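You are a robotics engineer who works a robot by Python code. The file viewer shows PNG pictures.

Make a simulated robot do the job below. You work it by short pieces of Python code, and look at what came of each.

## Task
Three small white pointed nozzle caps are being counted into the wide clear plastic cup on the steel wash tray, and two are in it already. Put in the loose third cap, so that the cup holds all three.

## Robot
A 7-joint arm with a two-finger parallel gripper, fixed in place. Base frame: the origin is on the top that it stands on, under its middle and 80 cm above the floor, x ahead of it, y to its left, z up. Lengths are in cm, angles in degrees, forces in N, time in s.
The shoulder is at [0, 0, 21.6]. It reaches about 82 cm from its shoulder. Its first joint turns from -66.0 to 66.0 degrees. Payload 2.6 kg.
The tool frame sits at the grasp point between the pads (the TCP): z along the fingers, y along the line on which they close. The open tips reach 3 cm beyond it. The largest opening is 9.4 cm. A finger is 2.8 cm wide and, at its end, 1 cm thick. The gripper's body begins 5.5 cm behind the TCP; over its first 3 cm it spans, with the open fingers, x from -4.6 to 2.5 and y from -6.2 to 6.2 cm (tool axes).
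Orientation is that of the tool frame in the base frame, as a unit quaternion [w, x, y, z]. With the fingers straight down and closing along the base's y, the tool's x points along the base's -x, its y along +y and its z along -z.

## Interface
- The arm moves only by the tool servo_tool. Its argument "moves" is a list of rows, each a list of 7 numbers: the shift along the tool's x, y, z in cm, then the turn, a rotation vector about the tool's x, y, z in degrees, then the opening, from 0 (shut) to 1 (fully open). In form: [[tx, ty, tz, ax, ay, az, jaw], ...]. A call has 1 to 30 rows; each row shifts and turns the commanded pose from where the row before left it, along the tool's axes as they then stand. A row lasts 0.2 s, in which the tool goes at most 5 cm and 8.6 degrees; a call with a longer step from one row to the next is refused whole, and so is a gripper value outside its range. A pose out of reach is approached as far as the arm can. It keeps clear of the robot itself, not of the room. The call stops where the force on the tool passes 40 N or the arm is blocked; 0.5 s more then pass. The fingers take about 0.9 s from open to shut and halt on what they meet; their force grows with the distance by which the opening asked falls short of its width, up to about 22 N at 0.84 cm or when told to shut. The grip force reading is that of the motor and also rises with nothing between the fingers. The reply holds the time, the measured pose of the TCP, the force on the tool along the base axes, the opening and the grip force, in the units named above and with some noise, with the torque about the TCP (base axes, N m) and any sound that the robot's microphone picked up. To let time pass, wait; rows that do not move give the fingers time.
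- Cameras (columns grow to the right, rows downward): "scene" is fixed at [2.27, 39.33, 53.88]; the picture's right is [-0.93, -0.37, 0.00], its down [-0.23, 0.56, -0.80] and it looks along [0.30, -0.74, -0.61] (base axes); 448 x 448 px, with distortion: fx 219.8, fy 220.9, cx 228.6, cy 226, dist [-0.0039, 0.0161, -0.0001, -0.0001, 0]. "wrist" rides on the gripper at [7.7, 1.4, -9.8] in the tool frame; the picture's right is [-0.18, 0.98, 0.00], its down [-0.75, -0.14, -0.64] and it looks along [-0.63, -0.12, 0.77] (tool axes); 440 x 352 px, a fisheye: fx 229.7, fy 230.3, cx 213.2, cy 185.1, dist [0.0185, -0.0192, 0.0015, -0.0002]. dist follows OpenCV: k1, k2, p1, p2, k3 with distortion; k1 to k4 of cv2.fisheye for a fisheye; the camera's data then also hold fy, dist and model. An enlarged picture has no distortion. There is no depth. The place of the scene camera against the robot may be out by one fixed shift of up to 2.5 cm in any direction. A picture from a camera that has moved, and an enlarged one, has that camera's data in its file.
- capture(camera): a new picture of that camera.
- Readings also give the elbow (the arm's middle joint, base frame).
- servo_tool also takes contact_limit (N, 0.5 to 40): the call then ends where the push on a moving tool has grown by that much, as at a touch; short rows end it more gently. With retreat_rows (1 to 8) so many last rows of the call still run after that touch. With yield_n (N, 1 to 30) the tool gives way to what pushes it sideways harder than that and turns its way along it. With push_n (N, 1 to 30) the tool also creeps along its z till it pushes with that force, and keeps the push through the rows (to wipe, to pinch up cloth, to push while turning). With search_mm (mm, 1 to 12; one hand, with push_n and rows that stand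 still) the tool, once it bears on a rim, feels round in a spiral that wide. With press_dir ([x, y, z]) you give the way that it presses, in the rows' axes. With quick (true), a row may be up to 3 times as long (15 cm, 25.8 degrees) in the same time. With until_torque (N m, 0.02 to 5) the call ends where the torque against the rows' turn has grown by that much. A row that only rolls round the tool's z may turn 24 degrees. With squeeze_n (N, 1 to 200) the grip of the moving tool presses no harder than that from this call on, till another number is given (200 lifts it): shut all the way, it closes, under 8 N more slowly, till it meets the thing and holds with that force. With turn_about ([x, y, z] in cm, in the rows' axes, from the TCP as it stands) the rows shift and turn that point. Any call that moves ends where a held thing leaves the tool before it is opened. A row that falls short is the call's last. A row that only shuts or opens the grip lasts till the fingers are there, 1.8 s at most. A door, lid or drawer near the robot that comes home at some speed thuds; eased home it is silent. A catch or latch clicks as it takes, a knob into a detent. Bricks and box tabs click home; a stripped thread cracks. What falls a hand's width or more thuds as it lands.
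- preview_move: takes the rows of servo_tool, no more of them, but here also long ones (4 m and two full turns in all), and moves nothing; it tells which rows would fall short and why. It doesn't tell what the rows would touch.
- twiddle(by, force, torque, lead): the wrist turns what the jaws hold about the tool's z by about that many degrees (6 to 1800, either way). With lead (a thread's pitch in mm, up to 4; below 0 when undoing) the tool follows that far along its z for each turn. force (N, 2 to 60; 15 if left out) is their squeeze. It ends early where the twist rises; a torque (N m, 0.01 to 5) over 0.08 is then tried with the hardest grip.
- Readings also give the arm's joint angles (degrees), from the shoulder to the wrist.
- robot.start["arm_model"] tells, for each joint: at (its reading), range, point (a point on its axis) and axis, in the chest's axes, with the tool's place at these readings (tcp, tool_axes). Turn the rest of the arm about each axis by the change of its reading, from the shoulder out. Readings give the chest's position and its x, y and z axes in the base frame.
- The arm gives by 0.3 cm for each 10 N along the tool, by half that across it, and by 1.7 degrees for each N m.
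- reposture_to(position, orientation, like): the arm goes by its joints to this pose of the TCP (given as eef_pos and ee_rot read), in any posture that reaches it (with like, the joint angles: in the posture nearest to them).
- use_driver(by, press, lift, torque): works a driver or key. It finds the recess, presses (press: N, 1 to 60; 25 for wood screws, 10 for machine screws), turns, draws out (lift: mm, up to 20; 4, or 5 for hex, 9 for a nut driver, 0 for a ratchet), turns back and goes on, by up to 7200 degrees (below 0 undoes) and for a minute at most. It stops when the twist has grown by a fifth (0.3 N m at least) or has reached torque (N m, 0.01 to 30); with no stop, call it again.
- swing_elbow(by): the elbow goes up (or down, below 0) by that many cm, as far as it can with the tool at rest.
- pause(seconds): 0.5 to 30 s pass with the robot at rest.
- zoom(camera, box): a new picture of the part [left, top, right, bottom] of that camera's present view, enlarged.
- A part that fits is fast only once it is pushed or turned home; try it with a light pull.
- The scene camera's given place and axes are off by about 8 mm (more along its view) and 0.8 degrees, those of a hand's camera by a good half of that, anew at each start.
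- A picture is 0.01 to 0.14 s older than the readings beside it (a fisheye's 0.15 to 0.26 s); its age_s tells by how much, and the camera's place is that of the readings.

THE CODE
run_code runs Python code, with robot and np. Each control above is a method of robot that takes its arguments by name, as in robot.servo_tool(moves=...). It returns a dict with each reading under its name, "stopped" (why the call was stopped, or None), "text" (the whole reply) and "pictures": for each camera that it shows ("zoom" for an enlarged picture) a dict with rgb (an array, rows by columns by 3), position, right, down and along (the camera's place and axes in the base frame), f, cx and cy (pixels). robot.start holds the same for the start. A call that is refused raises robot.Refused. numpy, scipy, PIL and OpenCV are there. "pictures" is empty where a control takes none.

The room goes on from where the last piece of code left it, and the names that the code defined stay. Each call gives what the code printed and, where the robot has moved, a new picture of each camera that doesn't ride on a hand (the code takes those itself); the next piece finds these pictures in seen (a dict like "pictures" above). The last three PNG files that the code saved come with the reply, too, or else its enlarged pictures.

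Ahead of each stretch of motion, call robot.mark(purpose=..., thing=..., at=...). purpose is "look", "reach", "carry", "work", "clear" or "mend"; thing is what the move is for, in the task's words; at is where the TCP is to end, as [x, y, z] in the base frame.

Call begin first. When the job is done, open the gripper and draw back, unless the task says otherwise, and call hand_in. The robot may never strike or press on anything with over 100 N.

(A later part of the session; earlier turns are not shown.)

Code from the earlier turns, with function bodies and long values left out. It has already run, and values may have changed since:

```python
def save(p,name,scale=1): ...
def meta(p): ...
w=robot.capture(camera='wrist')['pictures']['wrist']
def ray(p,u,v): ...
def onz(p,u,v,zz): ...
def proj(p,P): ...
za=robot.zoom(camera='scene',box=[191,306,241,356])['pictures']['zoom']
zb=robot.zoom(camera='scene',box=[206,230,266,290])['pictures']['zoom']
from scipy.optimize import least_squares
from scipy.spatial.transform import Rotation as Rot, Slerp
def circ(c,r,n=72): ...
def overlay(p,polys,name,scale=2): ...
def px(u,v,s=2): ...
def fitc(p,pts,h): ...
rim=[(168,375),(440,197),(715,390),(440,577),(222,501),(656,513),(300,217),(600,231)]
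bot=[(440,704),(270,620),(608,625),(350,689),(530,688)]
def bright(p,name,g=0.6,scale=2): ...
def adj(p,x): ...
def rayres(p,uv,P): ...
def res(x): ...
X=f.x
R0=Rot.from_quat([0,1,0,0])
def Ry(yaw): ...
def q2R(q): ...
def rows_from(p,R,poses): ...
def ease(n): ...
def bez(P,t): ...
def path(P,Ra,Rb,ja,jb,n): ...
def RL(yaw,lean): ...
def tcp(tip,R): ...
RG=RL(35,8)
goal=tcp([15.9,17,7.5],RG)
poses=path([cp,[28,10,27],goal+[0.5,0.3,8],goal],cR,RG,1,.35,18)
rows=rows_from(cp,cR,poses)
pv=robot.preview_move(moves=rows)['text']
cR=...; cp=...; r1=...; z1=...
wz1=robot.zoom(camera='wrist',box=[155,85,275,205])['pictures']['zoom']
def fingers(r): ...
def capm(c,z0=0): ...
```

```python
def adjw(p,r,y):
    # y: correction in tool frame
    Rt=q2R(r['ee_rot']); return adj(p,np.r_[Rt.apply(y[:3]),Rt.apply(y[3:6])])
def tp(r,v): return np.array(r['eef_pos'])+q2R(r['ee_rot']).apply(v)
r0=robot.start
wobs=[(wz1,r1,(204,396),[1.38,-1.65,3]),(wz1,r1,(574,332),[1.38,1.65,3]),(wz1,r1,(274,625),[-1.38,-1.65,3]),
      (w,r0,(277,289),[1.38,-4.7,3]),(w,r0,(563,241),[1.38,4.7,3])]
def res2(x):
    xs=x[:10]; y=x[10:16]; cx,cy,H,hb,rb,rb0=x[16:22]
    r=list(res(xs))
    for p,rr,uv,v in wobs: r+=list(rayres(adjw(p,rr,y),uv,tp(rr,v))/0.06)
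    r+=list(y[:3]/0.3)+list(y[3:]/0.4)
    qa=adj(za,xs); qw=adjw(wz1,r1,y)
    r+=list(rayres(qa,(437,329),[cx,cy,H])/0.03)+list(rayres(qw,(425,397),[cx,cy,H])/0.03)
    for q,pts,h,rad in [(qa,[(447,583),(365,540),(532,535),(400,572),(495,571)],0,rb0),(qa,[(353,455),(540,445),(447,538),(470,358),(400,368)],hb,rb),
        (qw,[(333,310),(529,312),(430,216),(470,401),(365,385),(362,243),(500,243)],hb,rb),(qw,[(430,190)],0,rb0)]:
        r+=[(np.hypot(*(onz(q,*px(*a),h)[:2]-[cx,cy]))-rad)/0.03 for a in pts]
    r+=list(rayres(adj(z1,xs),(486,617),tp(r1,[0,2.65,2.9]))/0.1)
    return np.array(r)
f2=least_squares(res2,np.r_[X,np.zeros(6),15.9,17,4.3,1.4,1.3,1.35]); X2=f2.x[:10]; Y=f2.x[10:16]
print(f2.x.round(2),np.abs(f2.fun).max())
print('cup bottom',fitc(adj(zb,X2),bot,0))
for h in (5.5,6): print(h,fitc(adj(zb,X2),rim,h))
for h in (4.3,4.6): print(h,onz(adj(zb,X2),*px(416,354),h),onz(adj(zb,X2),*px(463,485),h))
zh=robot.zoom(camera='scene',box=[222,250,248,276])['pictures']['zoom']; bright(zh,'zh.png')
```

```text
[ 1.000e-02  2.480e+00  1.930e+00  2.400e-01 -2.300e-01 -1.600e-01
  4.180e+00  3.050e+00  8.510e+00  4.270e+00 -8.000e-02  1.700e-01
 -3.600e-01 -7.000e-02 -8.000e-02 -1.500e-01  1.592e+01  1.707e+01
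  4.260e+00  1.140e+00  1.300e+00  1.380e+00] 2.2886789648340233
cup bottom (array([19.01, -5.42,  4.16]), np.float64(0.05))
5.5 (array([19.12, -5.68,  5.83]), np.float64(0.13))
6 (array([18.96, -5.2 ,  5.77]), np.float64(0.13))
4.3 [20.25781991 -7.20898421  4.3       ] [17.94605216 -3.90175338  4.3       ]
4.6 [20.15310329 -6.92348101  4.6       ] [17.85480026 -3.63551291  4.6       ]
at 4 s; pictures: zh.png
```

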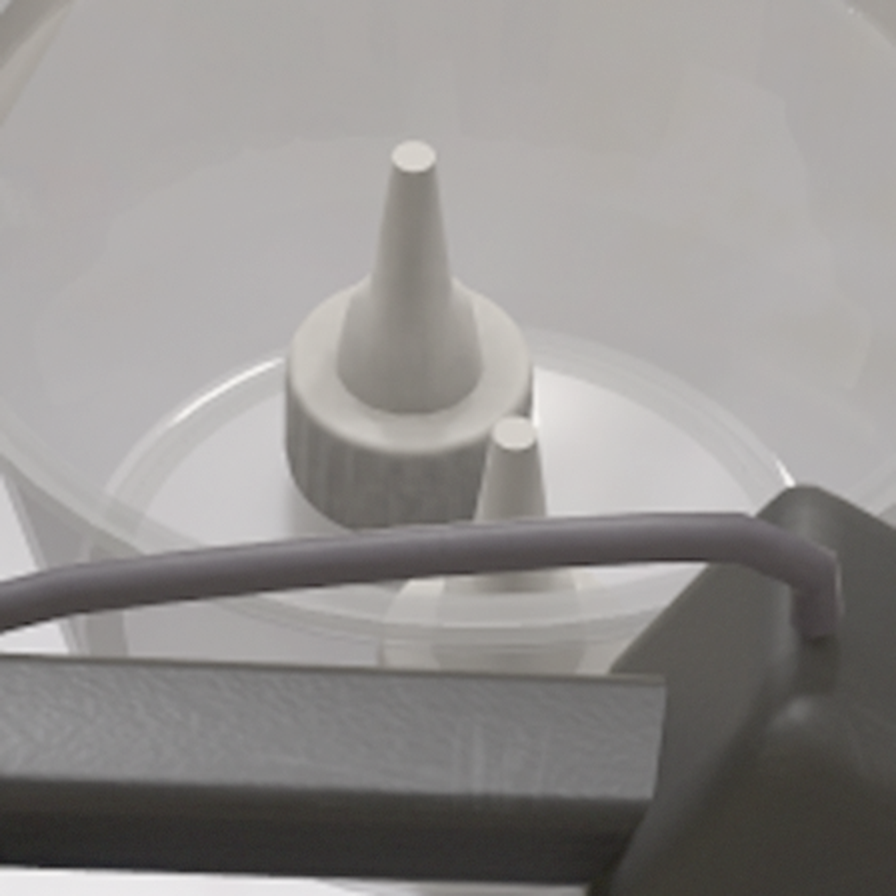

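```python
goal=tcp([16.0,17.13,2.55],RG)
poses=path([cp,goal],cR,RG,.35,.25,6)+[(goal,RG,.25),(goal,RG,0.0)]
robot.mark(purpose='reach',thing='loose third nozzle cap',at=[float(a) for a in goal])
r2=robot.servo_tool(moves=rows_from(cp,cR,poses),squeeze_n=8); print(r2['text']); cp=goal
wz2=robot.zoom(camera='wrist',box=[155,85,275,205])['pictures']['zoom']; save(wz2,'wz2.png',2)
z2=robot.zoom(camera='scene',box=[191,306,241,356])['pictures']['zoom']; bright(z2,'z2.png')
```

```text
clock: 7.3
eef_pos: [16.24, 17.19, 5.54]
ee_rot: [-0.068, -0.301, 0.951, -0.022]
ft_force: [-0.1, 0.1, -0.7]
mean force: [0.13, -0.24, 0.13]
moment: [0.0, -0.01, 0.01]
width: 0.72
grasp_force: 13.9
joint angles: [-22.4, 13.5, 24.4, 139.5, -17.6, 42.3, 6.3]
elbow: [8.45, 4.92, 51.11]
joints allow a turn about the tool's z of: [180.0, -210.0]
chest position: [-0.01, 0.03, 21.59]
chest axes: [[1.0, 0.0, 0.0], [0.0, 1.0, 0.0], [0.0, 0.0, 1.0]]
at 7 s; pictures: scene, wz2.png, z2.png
```

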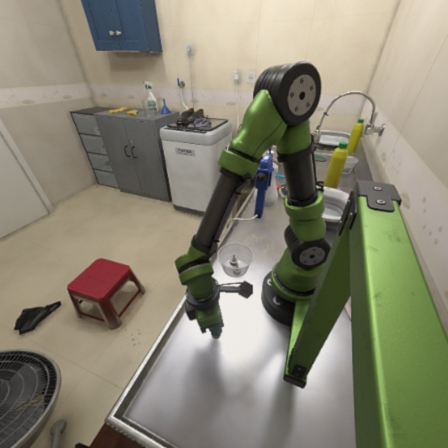

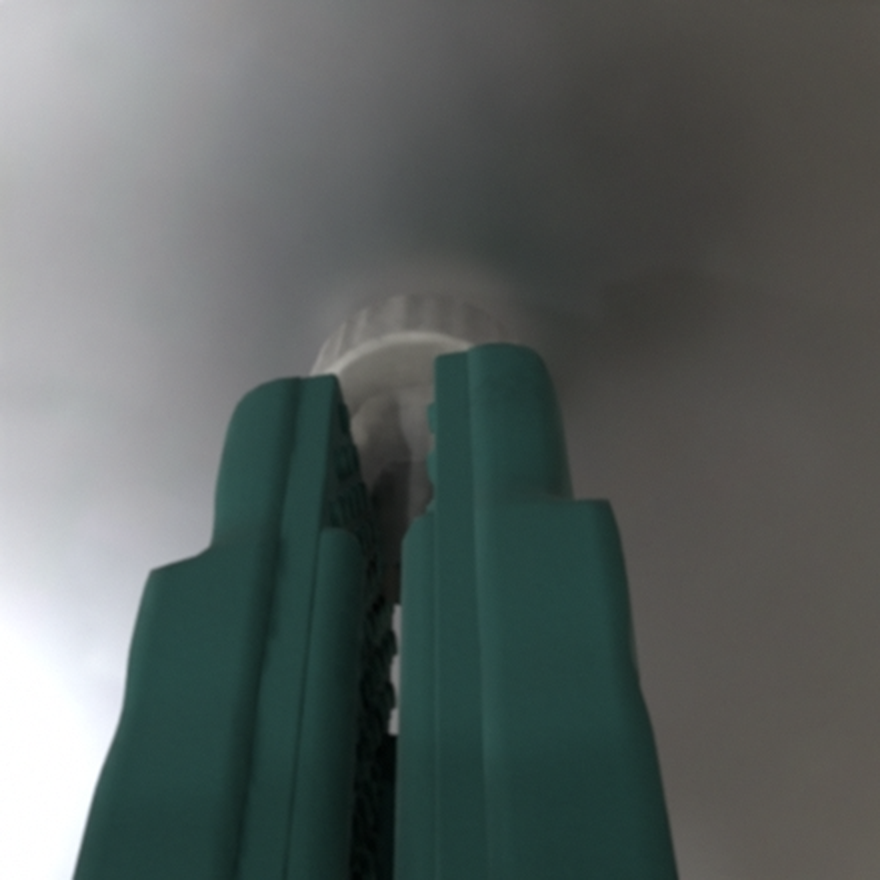

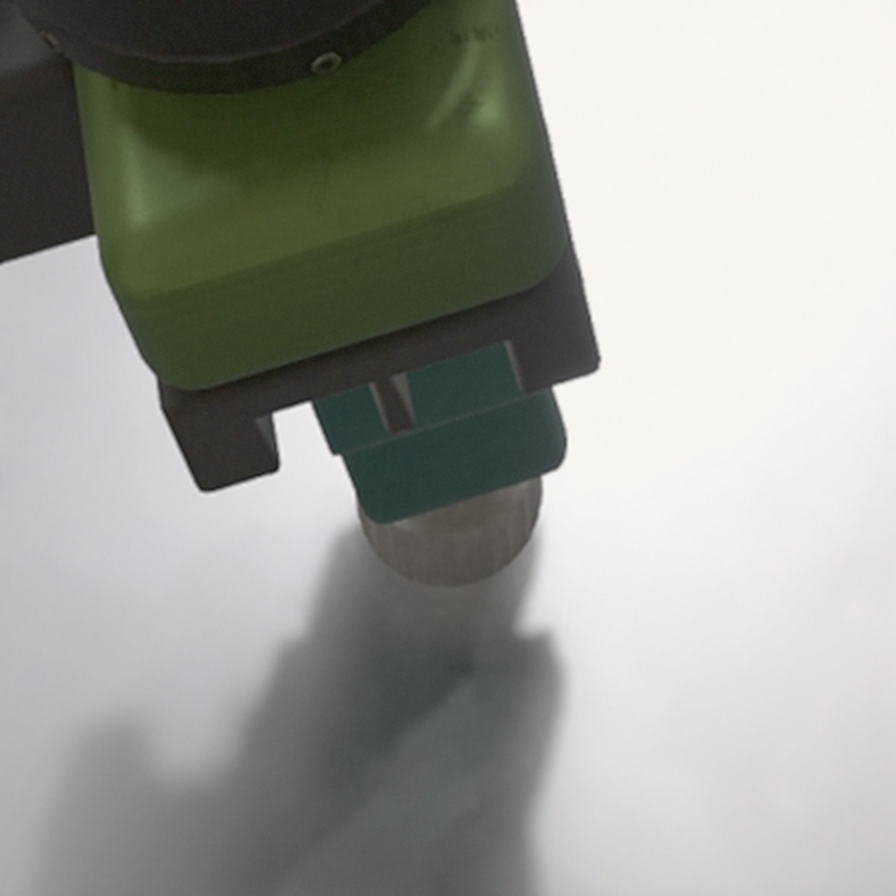

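```python
pick=cp.copy(); off=pick-np.array([15.92,17.07,0])
goal=np.array([20.83,-4.17,7.5])+off
poses=path([cp,cp+[0,0,10],goal+[1.5,9,4],goal],cR,RG,0,0,16)
print(np.round([p[0]-off for p in poses],1))
rows=rows_from(cp,cR,poses)
pv=robot.preview_move(moves=rows)['text']; print(pv)
if 'every row' in pv:
    robot.mark(purpose='carry',thing='third nozzle cap to the clear plastic cup',at=[float(a) for a in goal])
    r3=robot.servo_tool(moves=rows); print(r3['text']); cp=goal
    w3=robot.capture(camera='wrist')['pictures']['wrist']; save(w3,'w3.png',2)
    wz3=robot.zoom(camera='wrist',box=[115,30,315,230])['pictures']['zoom']; save(wz3,'wz3.png',2)
    z3=robot.zoom(camera='scene',box=[195,205,275,285])['pictures']['zoom']; bright(z3,'z3.png')
```

```text
[[15.9 17.1  0.3]
 [16.  17.   1.2]
 [16.1 16.8  2.6]
 [16.3 16.2  4.1]
 [16.8 15.3  5.6]
 [17.4 13.9  7. ]
 [18.1 12.   8.2]
 [18.9  9.8  9. ]
 [19.7  7.4  9.4]
 [20.3  4.9  9.5]
 [20.8  2.4  9.4]
 [21.   0.2  9. ]
 [21.1 -1.6  8.5]
 [21.  -3.   8. ]
 [20.9 -3.9  7.6]
 [20.8 -4.2  7.5]]
every row is in reach
clock: 11.0
eef_pos: [21.12, -4.09, 12.88]
ee_rot: [-0.068, -0.301, 0.951, -0.022]
ft_force: [0.2, 0.3, -0.8]
moment: [0.0, 0.01, -0.03]
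width: 0.72
grasp_force: 13.3
joint angles: [3.3, -5.6, -2.4, 140.7, -23.2, 60.0, -52.0]
elbow: [-0.23, 0.11, 52.88]
joints allow a turn about the tool's z of: [220.0, -120.0]
chest position: [-0.01, 0.03, 21.59]
chest axes: [[1.0, 0.0, 0.0], [0.0, 1.0, 0.0], [0.0, 0.0, 1.0]]
at 11 s; pictures: scene, w3.png, wz3.png, z3.png
```

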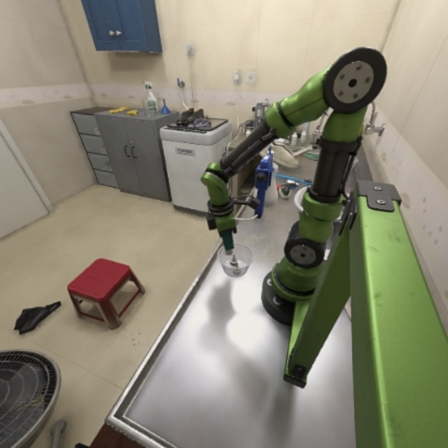

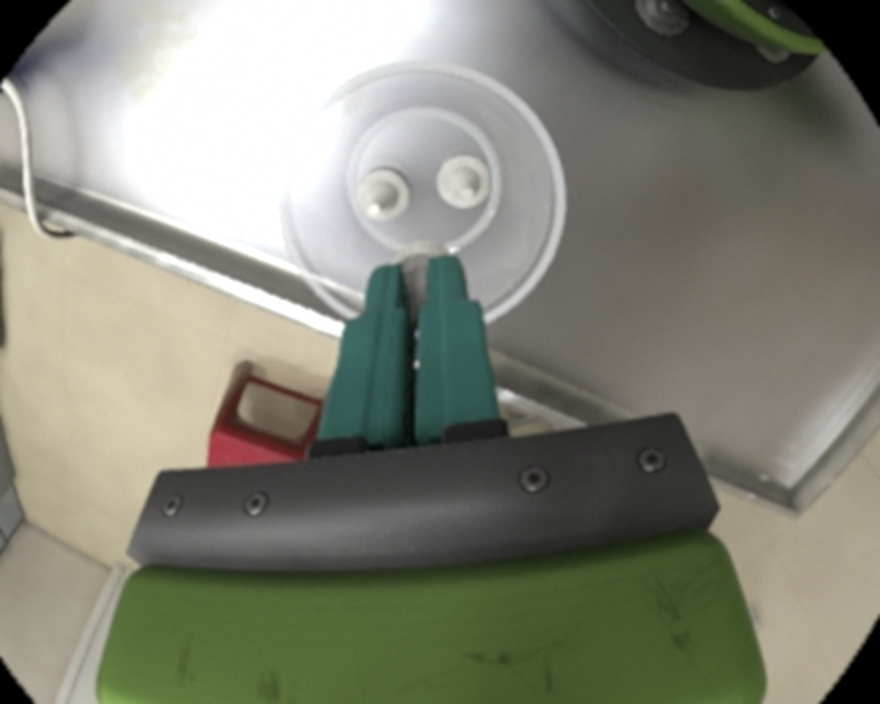

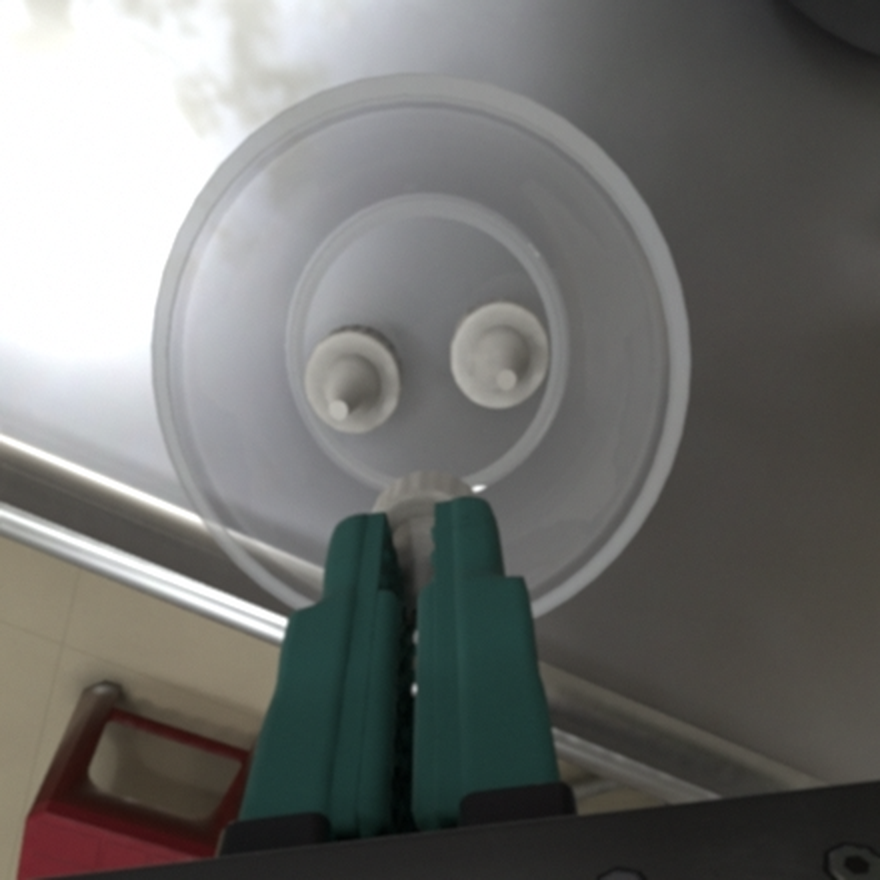

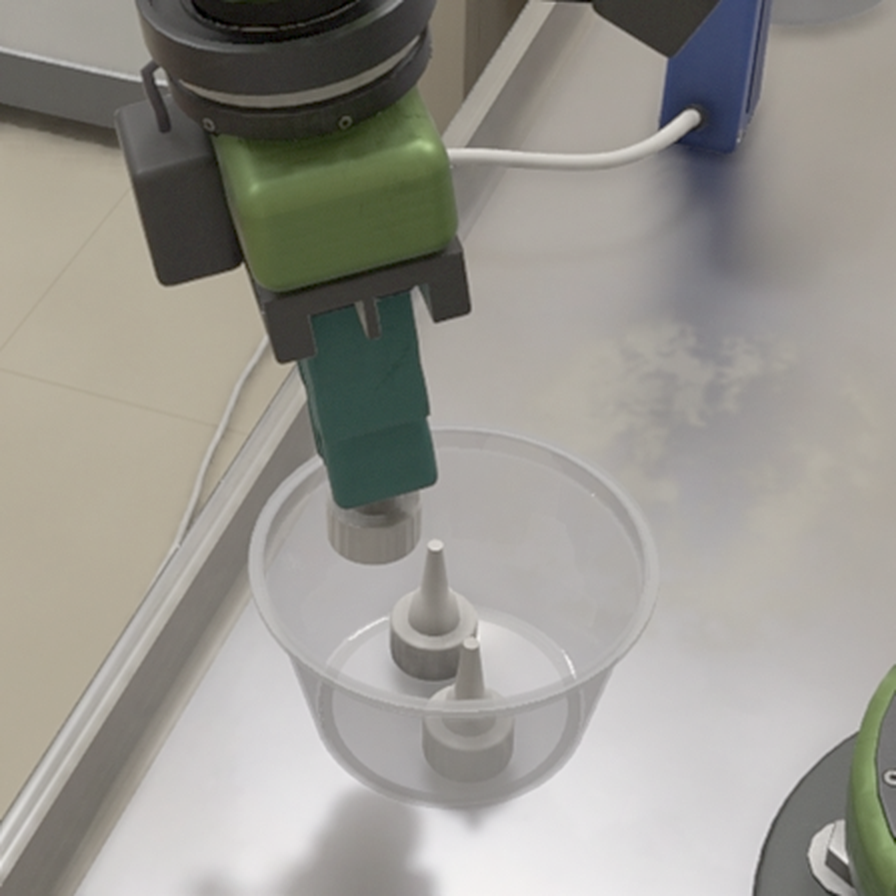

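```python
q3=adjw(wz3,r3,Y); qb=adj(zb,X2)
def tri(rs):
    A=sum(np.eye(3)-np.outer(d,d) for o,d in rs); b=sum((np.eye(3)-np.outer(d,d))@o for o,d in rs)
    P=np.linalg.solve(A,b); return P.round(2),[round(float(np.linalg.norm(np.cross(P-o,d))),2) for o,d in rs]
print('tipA',tri([ray(q3,*px(338,410)),ray(qb,*px(416,354))]))
print('tipB',tri([ray(q3,*px(506,379)),ray(qb,*px(463,485))]))
print('A',fitc(q3,[(305,382),(400,383),(352,433),(352,332)],1.4))
print('B',fitc(q3,[(450,355),(549,355),(499,301),(499,408)],1.4))
print('floor outer',fitc(q3,[(428,193),(286,345),(569,345),(527,453),(330,458),(328,238),(527,238)],0.1))
print('floor inner',fitc(q3,[(428,215),(304,345),(551,345),(515,437),(342,441)],0.2))
for h in (5.5,5.8,6.1): print('rim',h,fitc(q3,[(420,73),(151,355),(690,360),(570,595),(270,597),(230,153),(610,155)],h))
c=np.array(r3['eef_pos'])-(np.array(r2['eef_pos'])-[15.92,17.07,0]); print(c)
overlay(q3,capm(c[:2],0.2)[:2]+capm(c[:2],c[2])[:2]+fingers(r3),'o1.png')
overlay(adj(z3,X2),capm(c[:2],0.2)[:2]+capm(c[:2],c[2])[:2]+fingers(r3),'o2.png')
```

```text
tipA (array([20.13, -7.02,  4.5 ]), [0.05, 0.05])
tipB (array([17.83, -3.71,  4.52]), [0.05, 0.05])
A (array([20.06, -7.02,  1.29]), np.float64(0.0))
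B (array([17.77, -3.73,  1.31]), np.float64(0.0))
floor outer (array([18.88, -5.4 ,  3.97]), np.float64(0.04))
floor inner (array([18.78, -5.44,  3.42]), np.float64(0.04))
rim 5.5 (array([19.05, -5.35,  5.98]), np.float64(0.06))
rim 5.8 (array([18.99, -5.37,  5.88]), np.float64(0.06))
rim 6.1 (array([18.92, -5.38,  5.79]), np.float64(0.06))
[20.8  -4.21  7.34]
at 11 s; pictures: o1.png, o2.png
```

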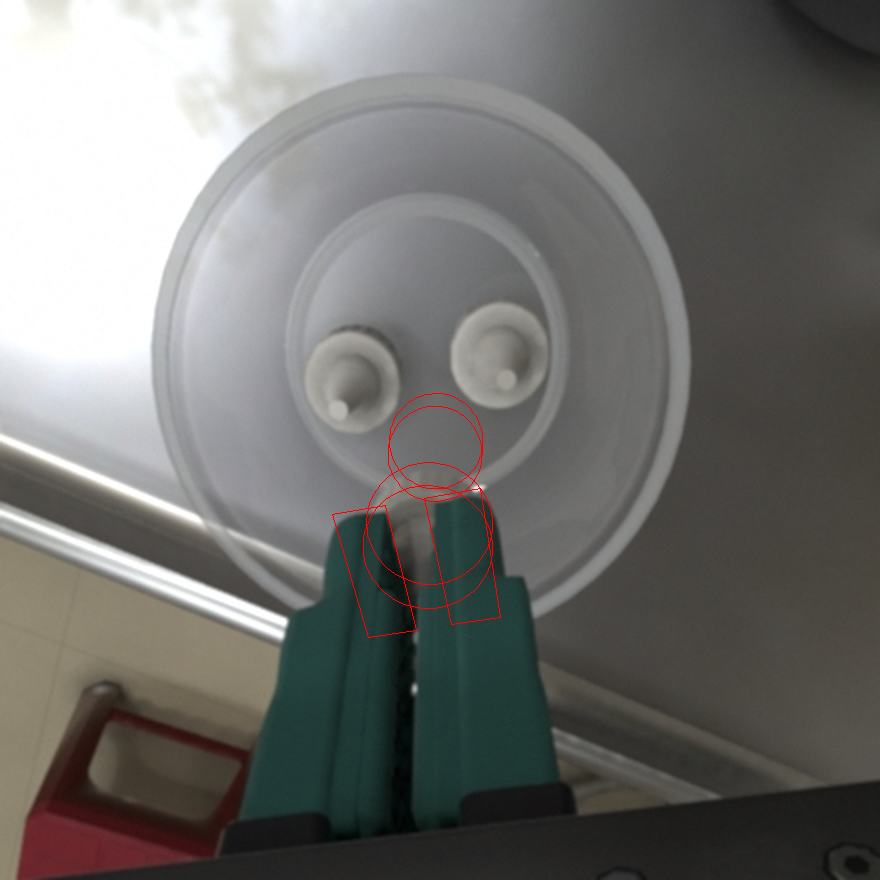

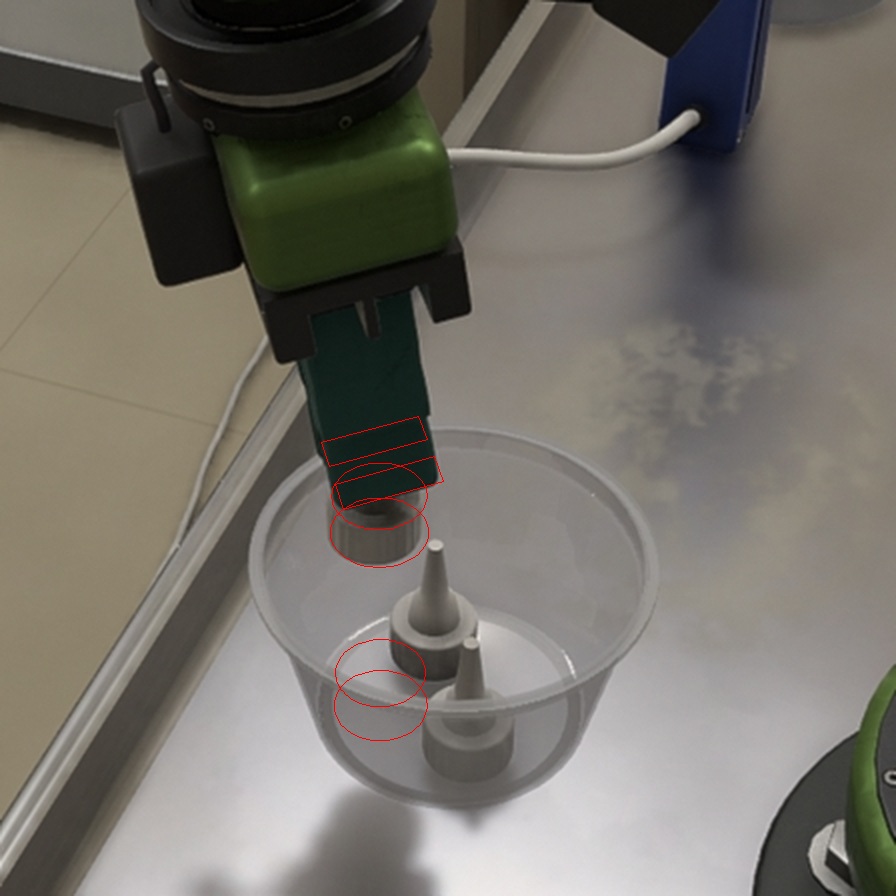

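```python
goal=cp+np.array([-0.24,-0.03,-7.2])
poses=path([cp,goal+[0,0,5],goal+[0,0,2.4],goal],cR,RG,0,0,8)
rows=rows_from(cp,cR,poses)
pv=robot.preview_move(moves=rows)['text']; print(pv)
if 'every row' in pv:
    robot.mark(purpose='carry',thing='third nozzle cap onto the floor of the cup',at=[float(a) for a in goal])
    r4=robot.servo_tool(moves=rows,contact_limit=3); print(r4['text'],r4['stopped'],goal); cp=goal
    wz4=robot.zoom(camera='wrist',box=[135,50,295,210])['pictures']['zoom']; bright(wz4,'wz4.png',0.8)
    z4=robot.zoom(camera='scene',box=[206,230,266,290])['pictures']['zoom']; bright(z4,'z4.png',0.8)
```

```text
every row is in reach
clock: 14.3
eef_pos: [20.96, -4.14, 5.91]
ee_rot: [-0.069, -0.299, 0.951, -0.021]
ft_force: [-0.8, -0.8, 0.4]
moment: [0.02, 0.04, -0.01]
width: 0.72
grasp_force: 14.1
joint angles: [3.4, 7.4, -2.6, 145.4, -19.1, 39.1, -43.1]
elbow: [6.64, -0.29, 51.96]
joints allow a turn about the tool's z of: [220.0, -130.0]
chest position: [-0.01, 0.03, 21.59]
chest axes: [[1.0, 0.0, 0.0], [0.0, 1.0, 0.0], [0.0, 0.0, 1.0]] None [21.01201179 -3.90052077  5.82080421]
at 14 s; pictures: scene, wz4.png, z4.png
```

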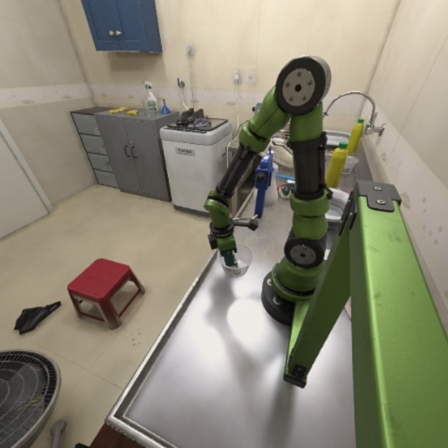

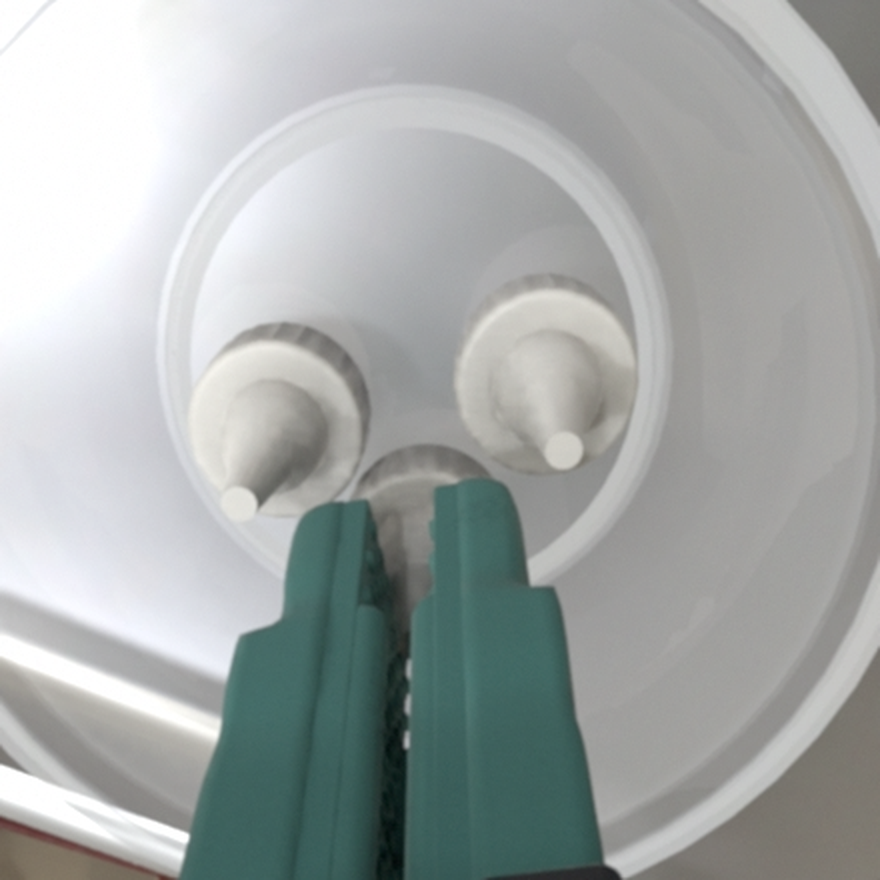

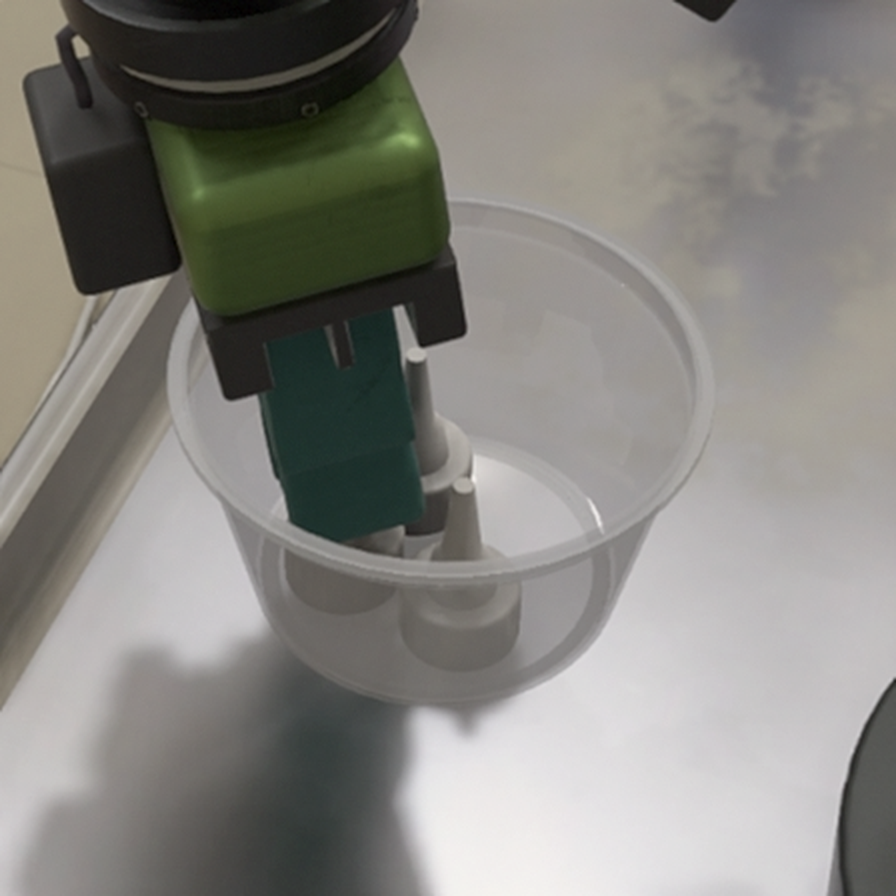

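```python
g1=cp+[0,0,-0.1]
goal=g1+np.array([2.5,1.7,15])
poses=[(g1,RG,0.0),(g1,RG,0.17)]+path([g1,g1+[0.1,0.07,8],g1+[0.3,0.2,11],goal],RG,RG,.17,.17,10)
rows=rows_from(cp,cR,poses)
pv=robot.preview_move(moves=rows)['text']; print(pv)
if 'every row' in pv:
    robot.mark(purpose='clear',thing='third nozzle cap in the cup',at=[float(a) for a in goal])
    r5=robot.servo_tool(moves=rows); print(r5['text'],r5['stopped']); cp=goal
    wz5=robot.zoom(camera='wrist',box=[135,0,295,160])['pictures']['zoom']; bright(wz5,'wz5.png',0.9)
    z5=robot.zoom(camera='scene',box=[206,230,266,290])['pictures']['zoom']; bright(z5,'z5.png',0.8)
```

```text
every row is in reach
clock: 17.4
eef_pos: [23.38, -2.39, 20.77]
ee_rot: [-0.068, -0.3, 0.951, -0.022]
ft_force: [1.5, -0.1, -0.7]
moment: [-0.01, 0.04, -0.02]
width: 1.64
grasp_force: 0.2
joint angles: [1.5, -10.5, 0.0, 128.5, -28.5, 81.3, -57.5]
elbow: [-3.15, 0.13, 52.43]
joints allow a turn about the tool's z of: [240.0, -120.0]
chest position: [-0.01, 0.03, 21.59]
chest axes: [[1.0, 0.0, 0.0], [0.0, 1.0, 0.0], [0.0, 0.0, 1.0]] None
at 17 s; pictures: scene, wz5.png, z5.png
```

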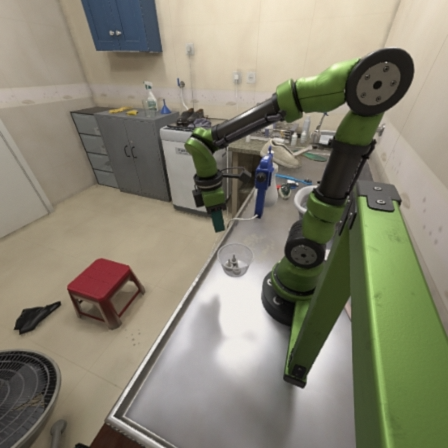

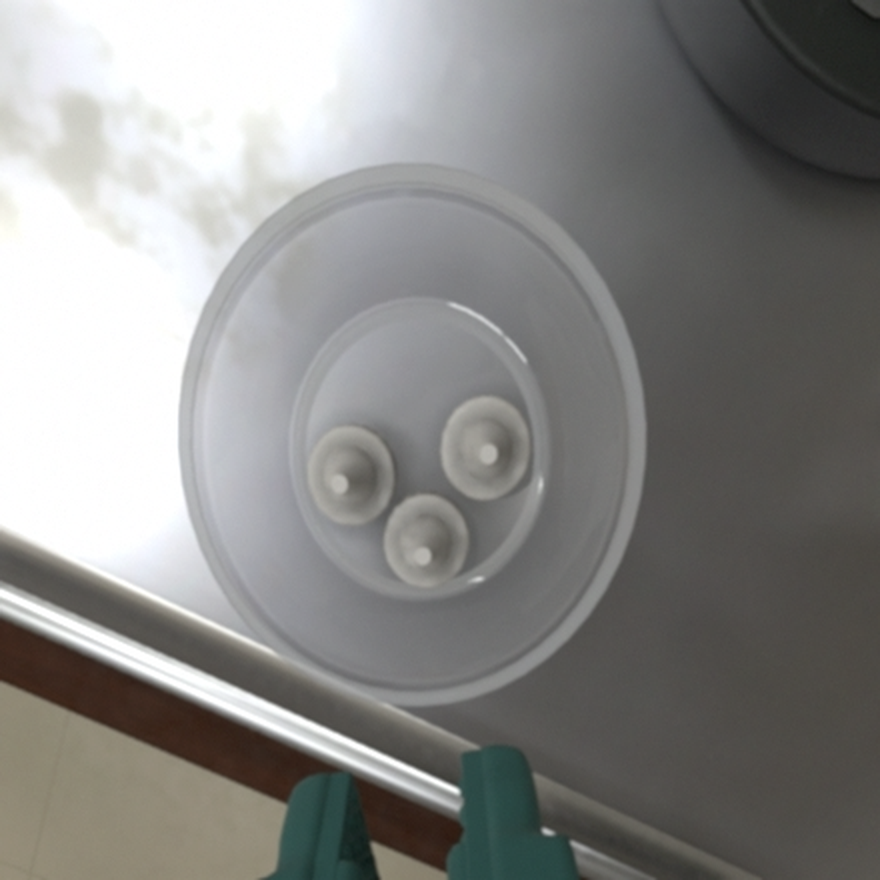

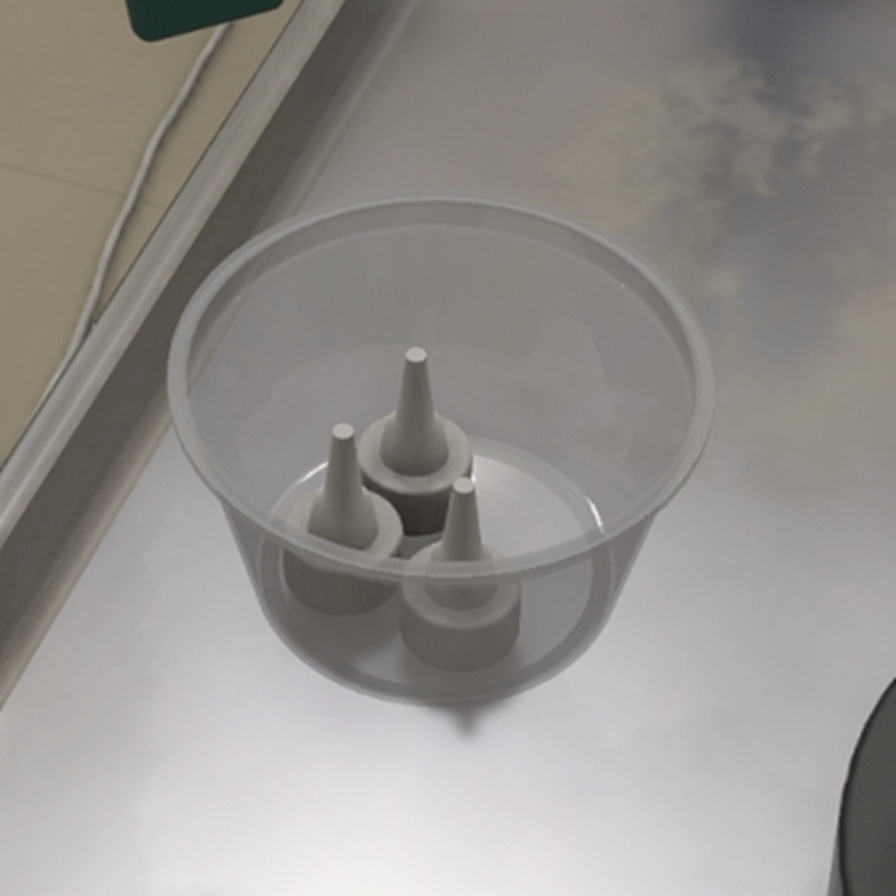

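```python
goal=cp+np.array([2.5,1.5,5])
robot.mark(purpose='clear',thing='cup with the three nozzle caps',at=[float(a) for a in goal])
r6=robot.servo_tool(moves=rows_from(cp,cR,path([cp,goal],RG,RG,.17,1,5))); print(r6['text']); cp=goal
z6=robot.zoom(camera='scene',box=[170,230,290,350])['pictures']['zoom']; save(z6,'z6.png',2)
```

```text
clock: 18.9
eef_pos: [25.99, -0.79, 25.76]
ee_rot: [-0.067, -0.3, 0.951, -0.022]
ft_force: [-0.5, 0.7, 0.7]
moment: [0.01, 0.02, 0.03]
width: 9.38
grasp_force: 0.1
joint angles: [0.2, -9.0, 1.7, 117.4, -32.5, 93.6, -60.5]
elbow: [-2.39, 0.15, 52.38]
joints allow a turn about the tool's z of: [240.0, -110.0]
chest position: [-0.01, 0.03, 21.59]
chest axes: [[1.0, 0.0, 0.0], [0.0, 1.0, 0.0], [0.0, 0.0, 1.0]]
at 19 s; pictures: scene, z6.png
```

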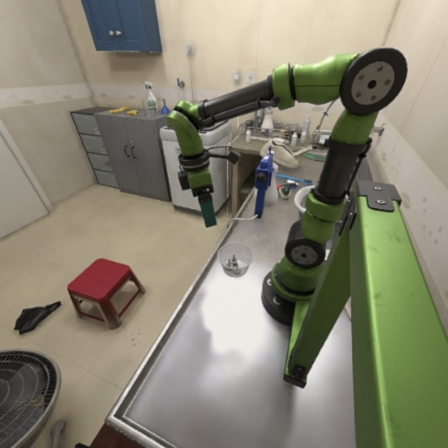

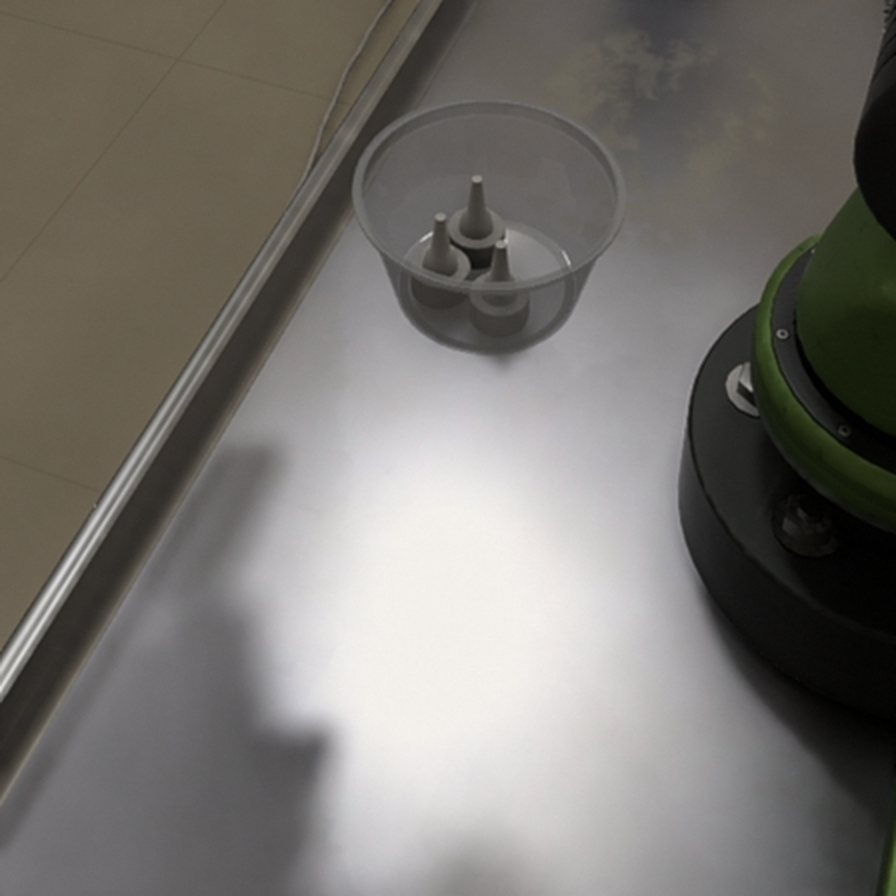

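Request:
hand_in()

```text
Handed in.
```

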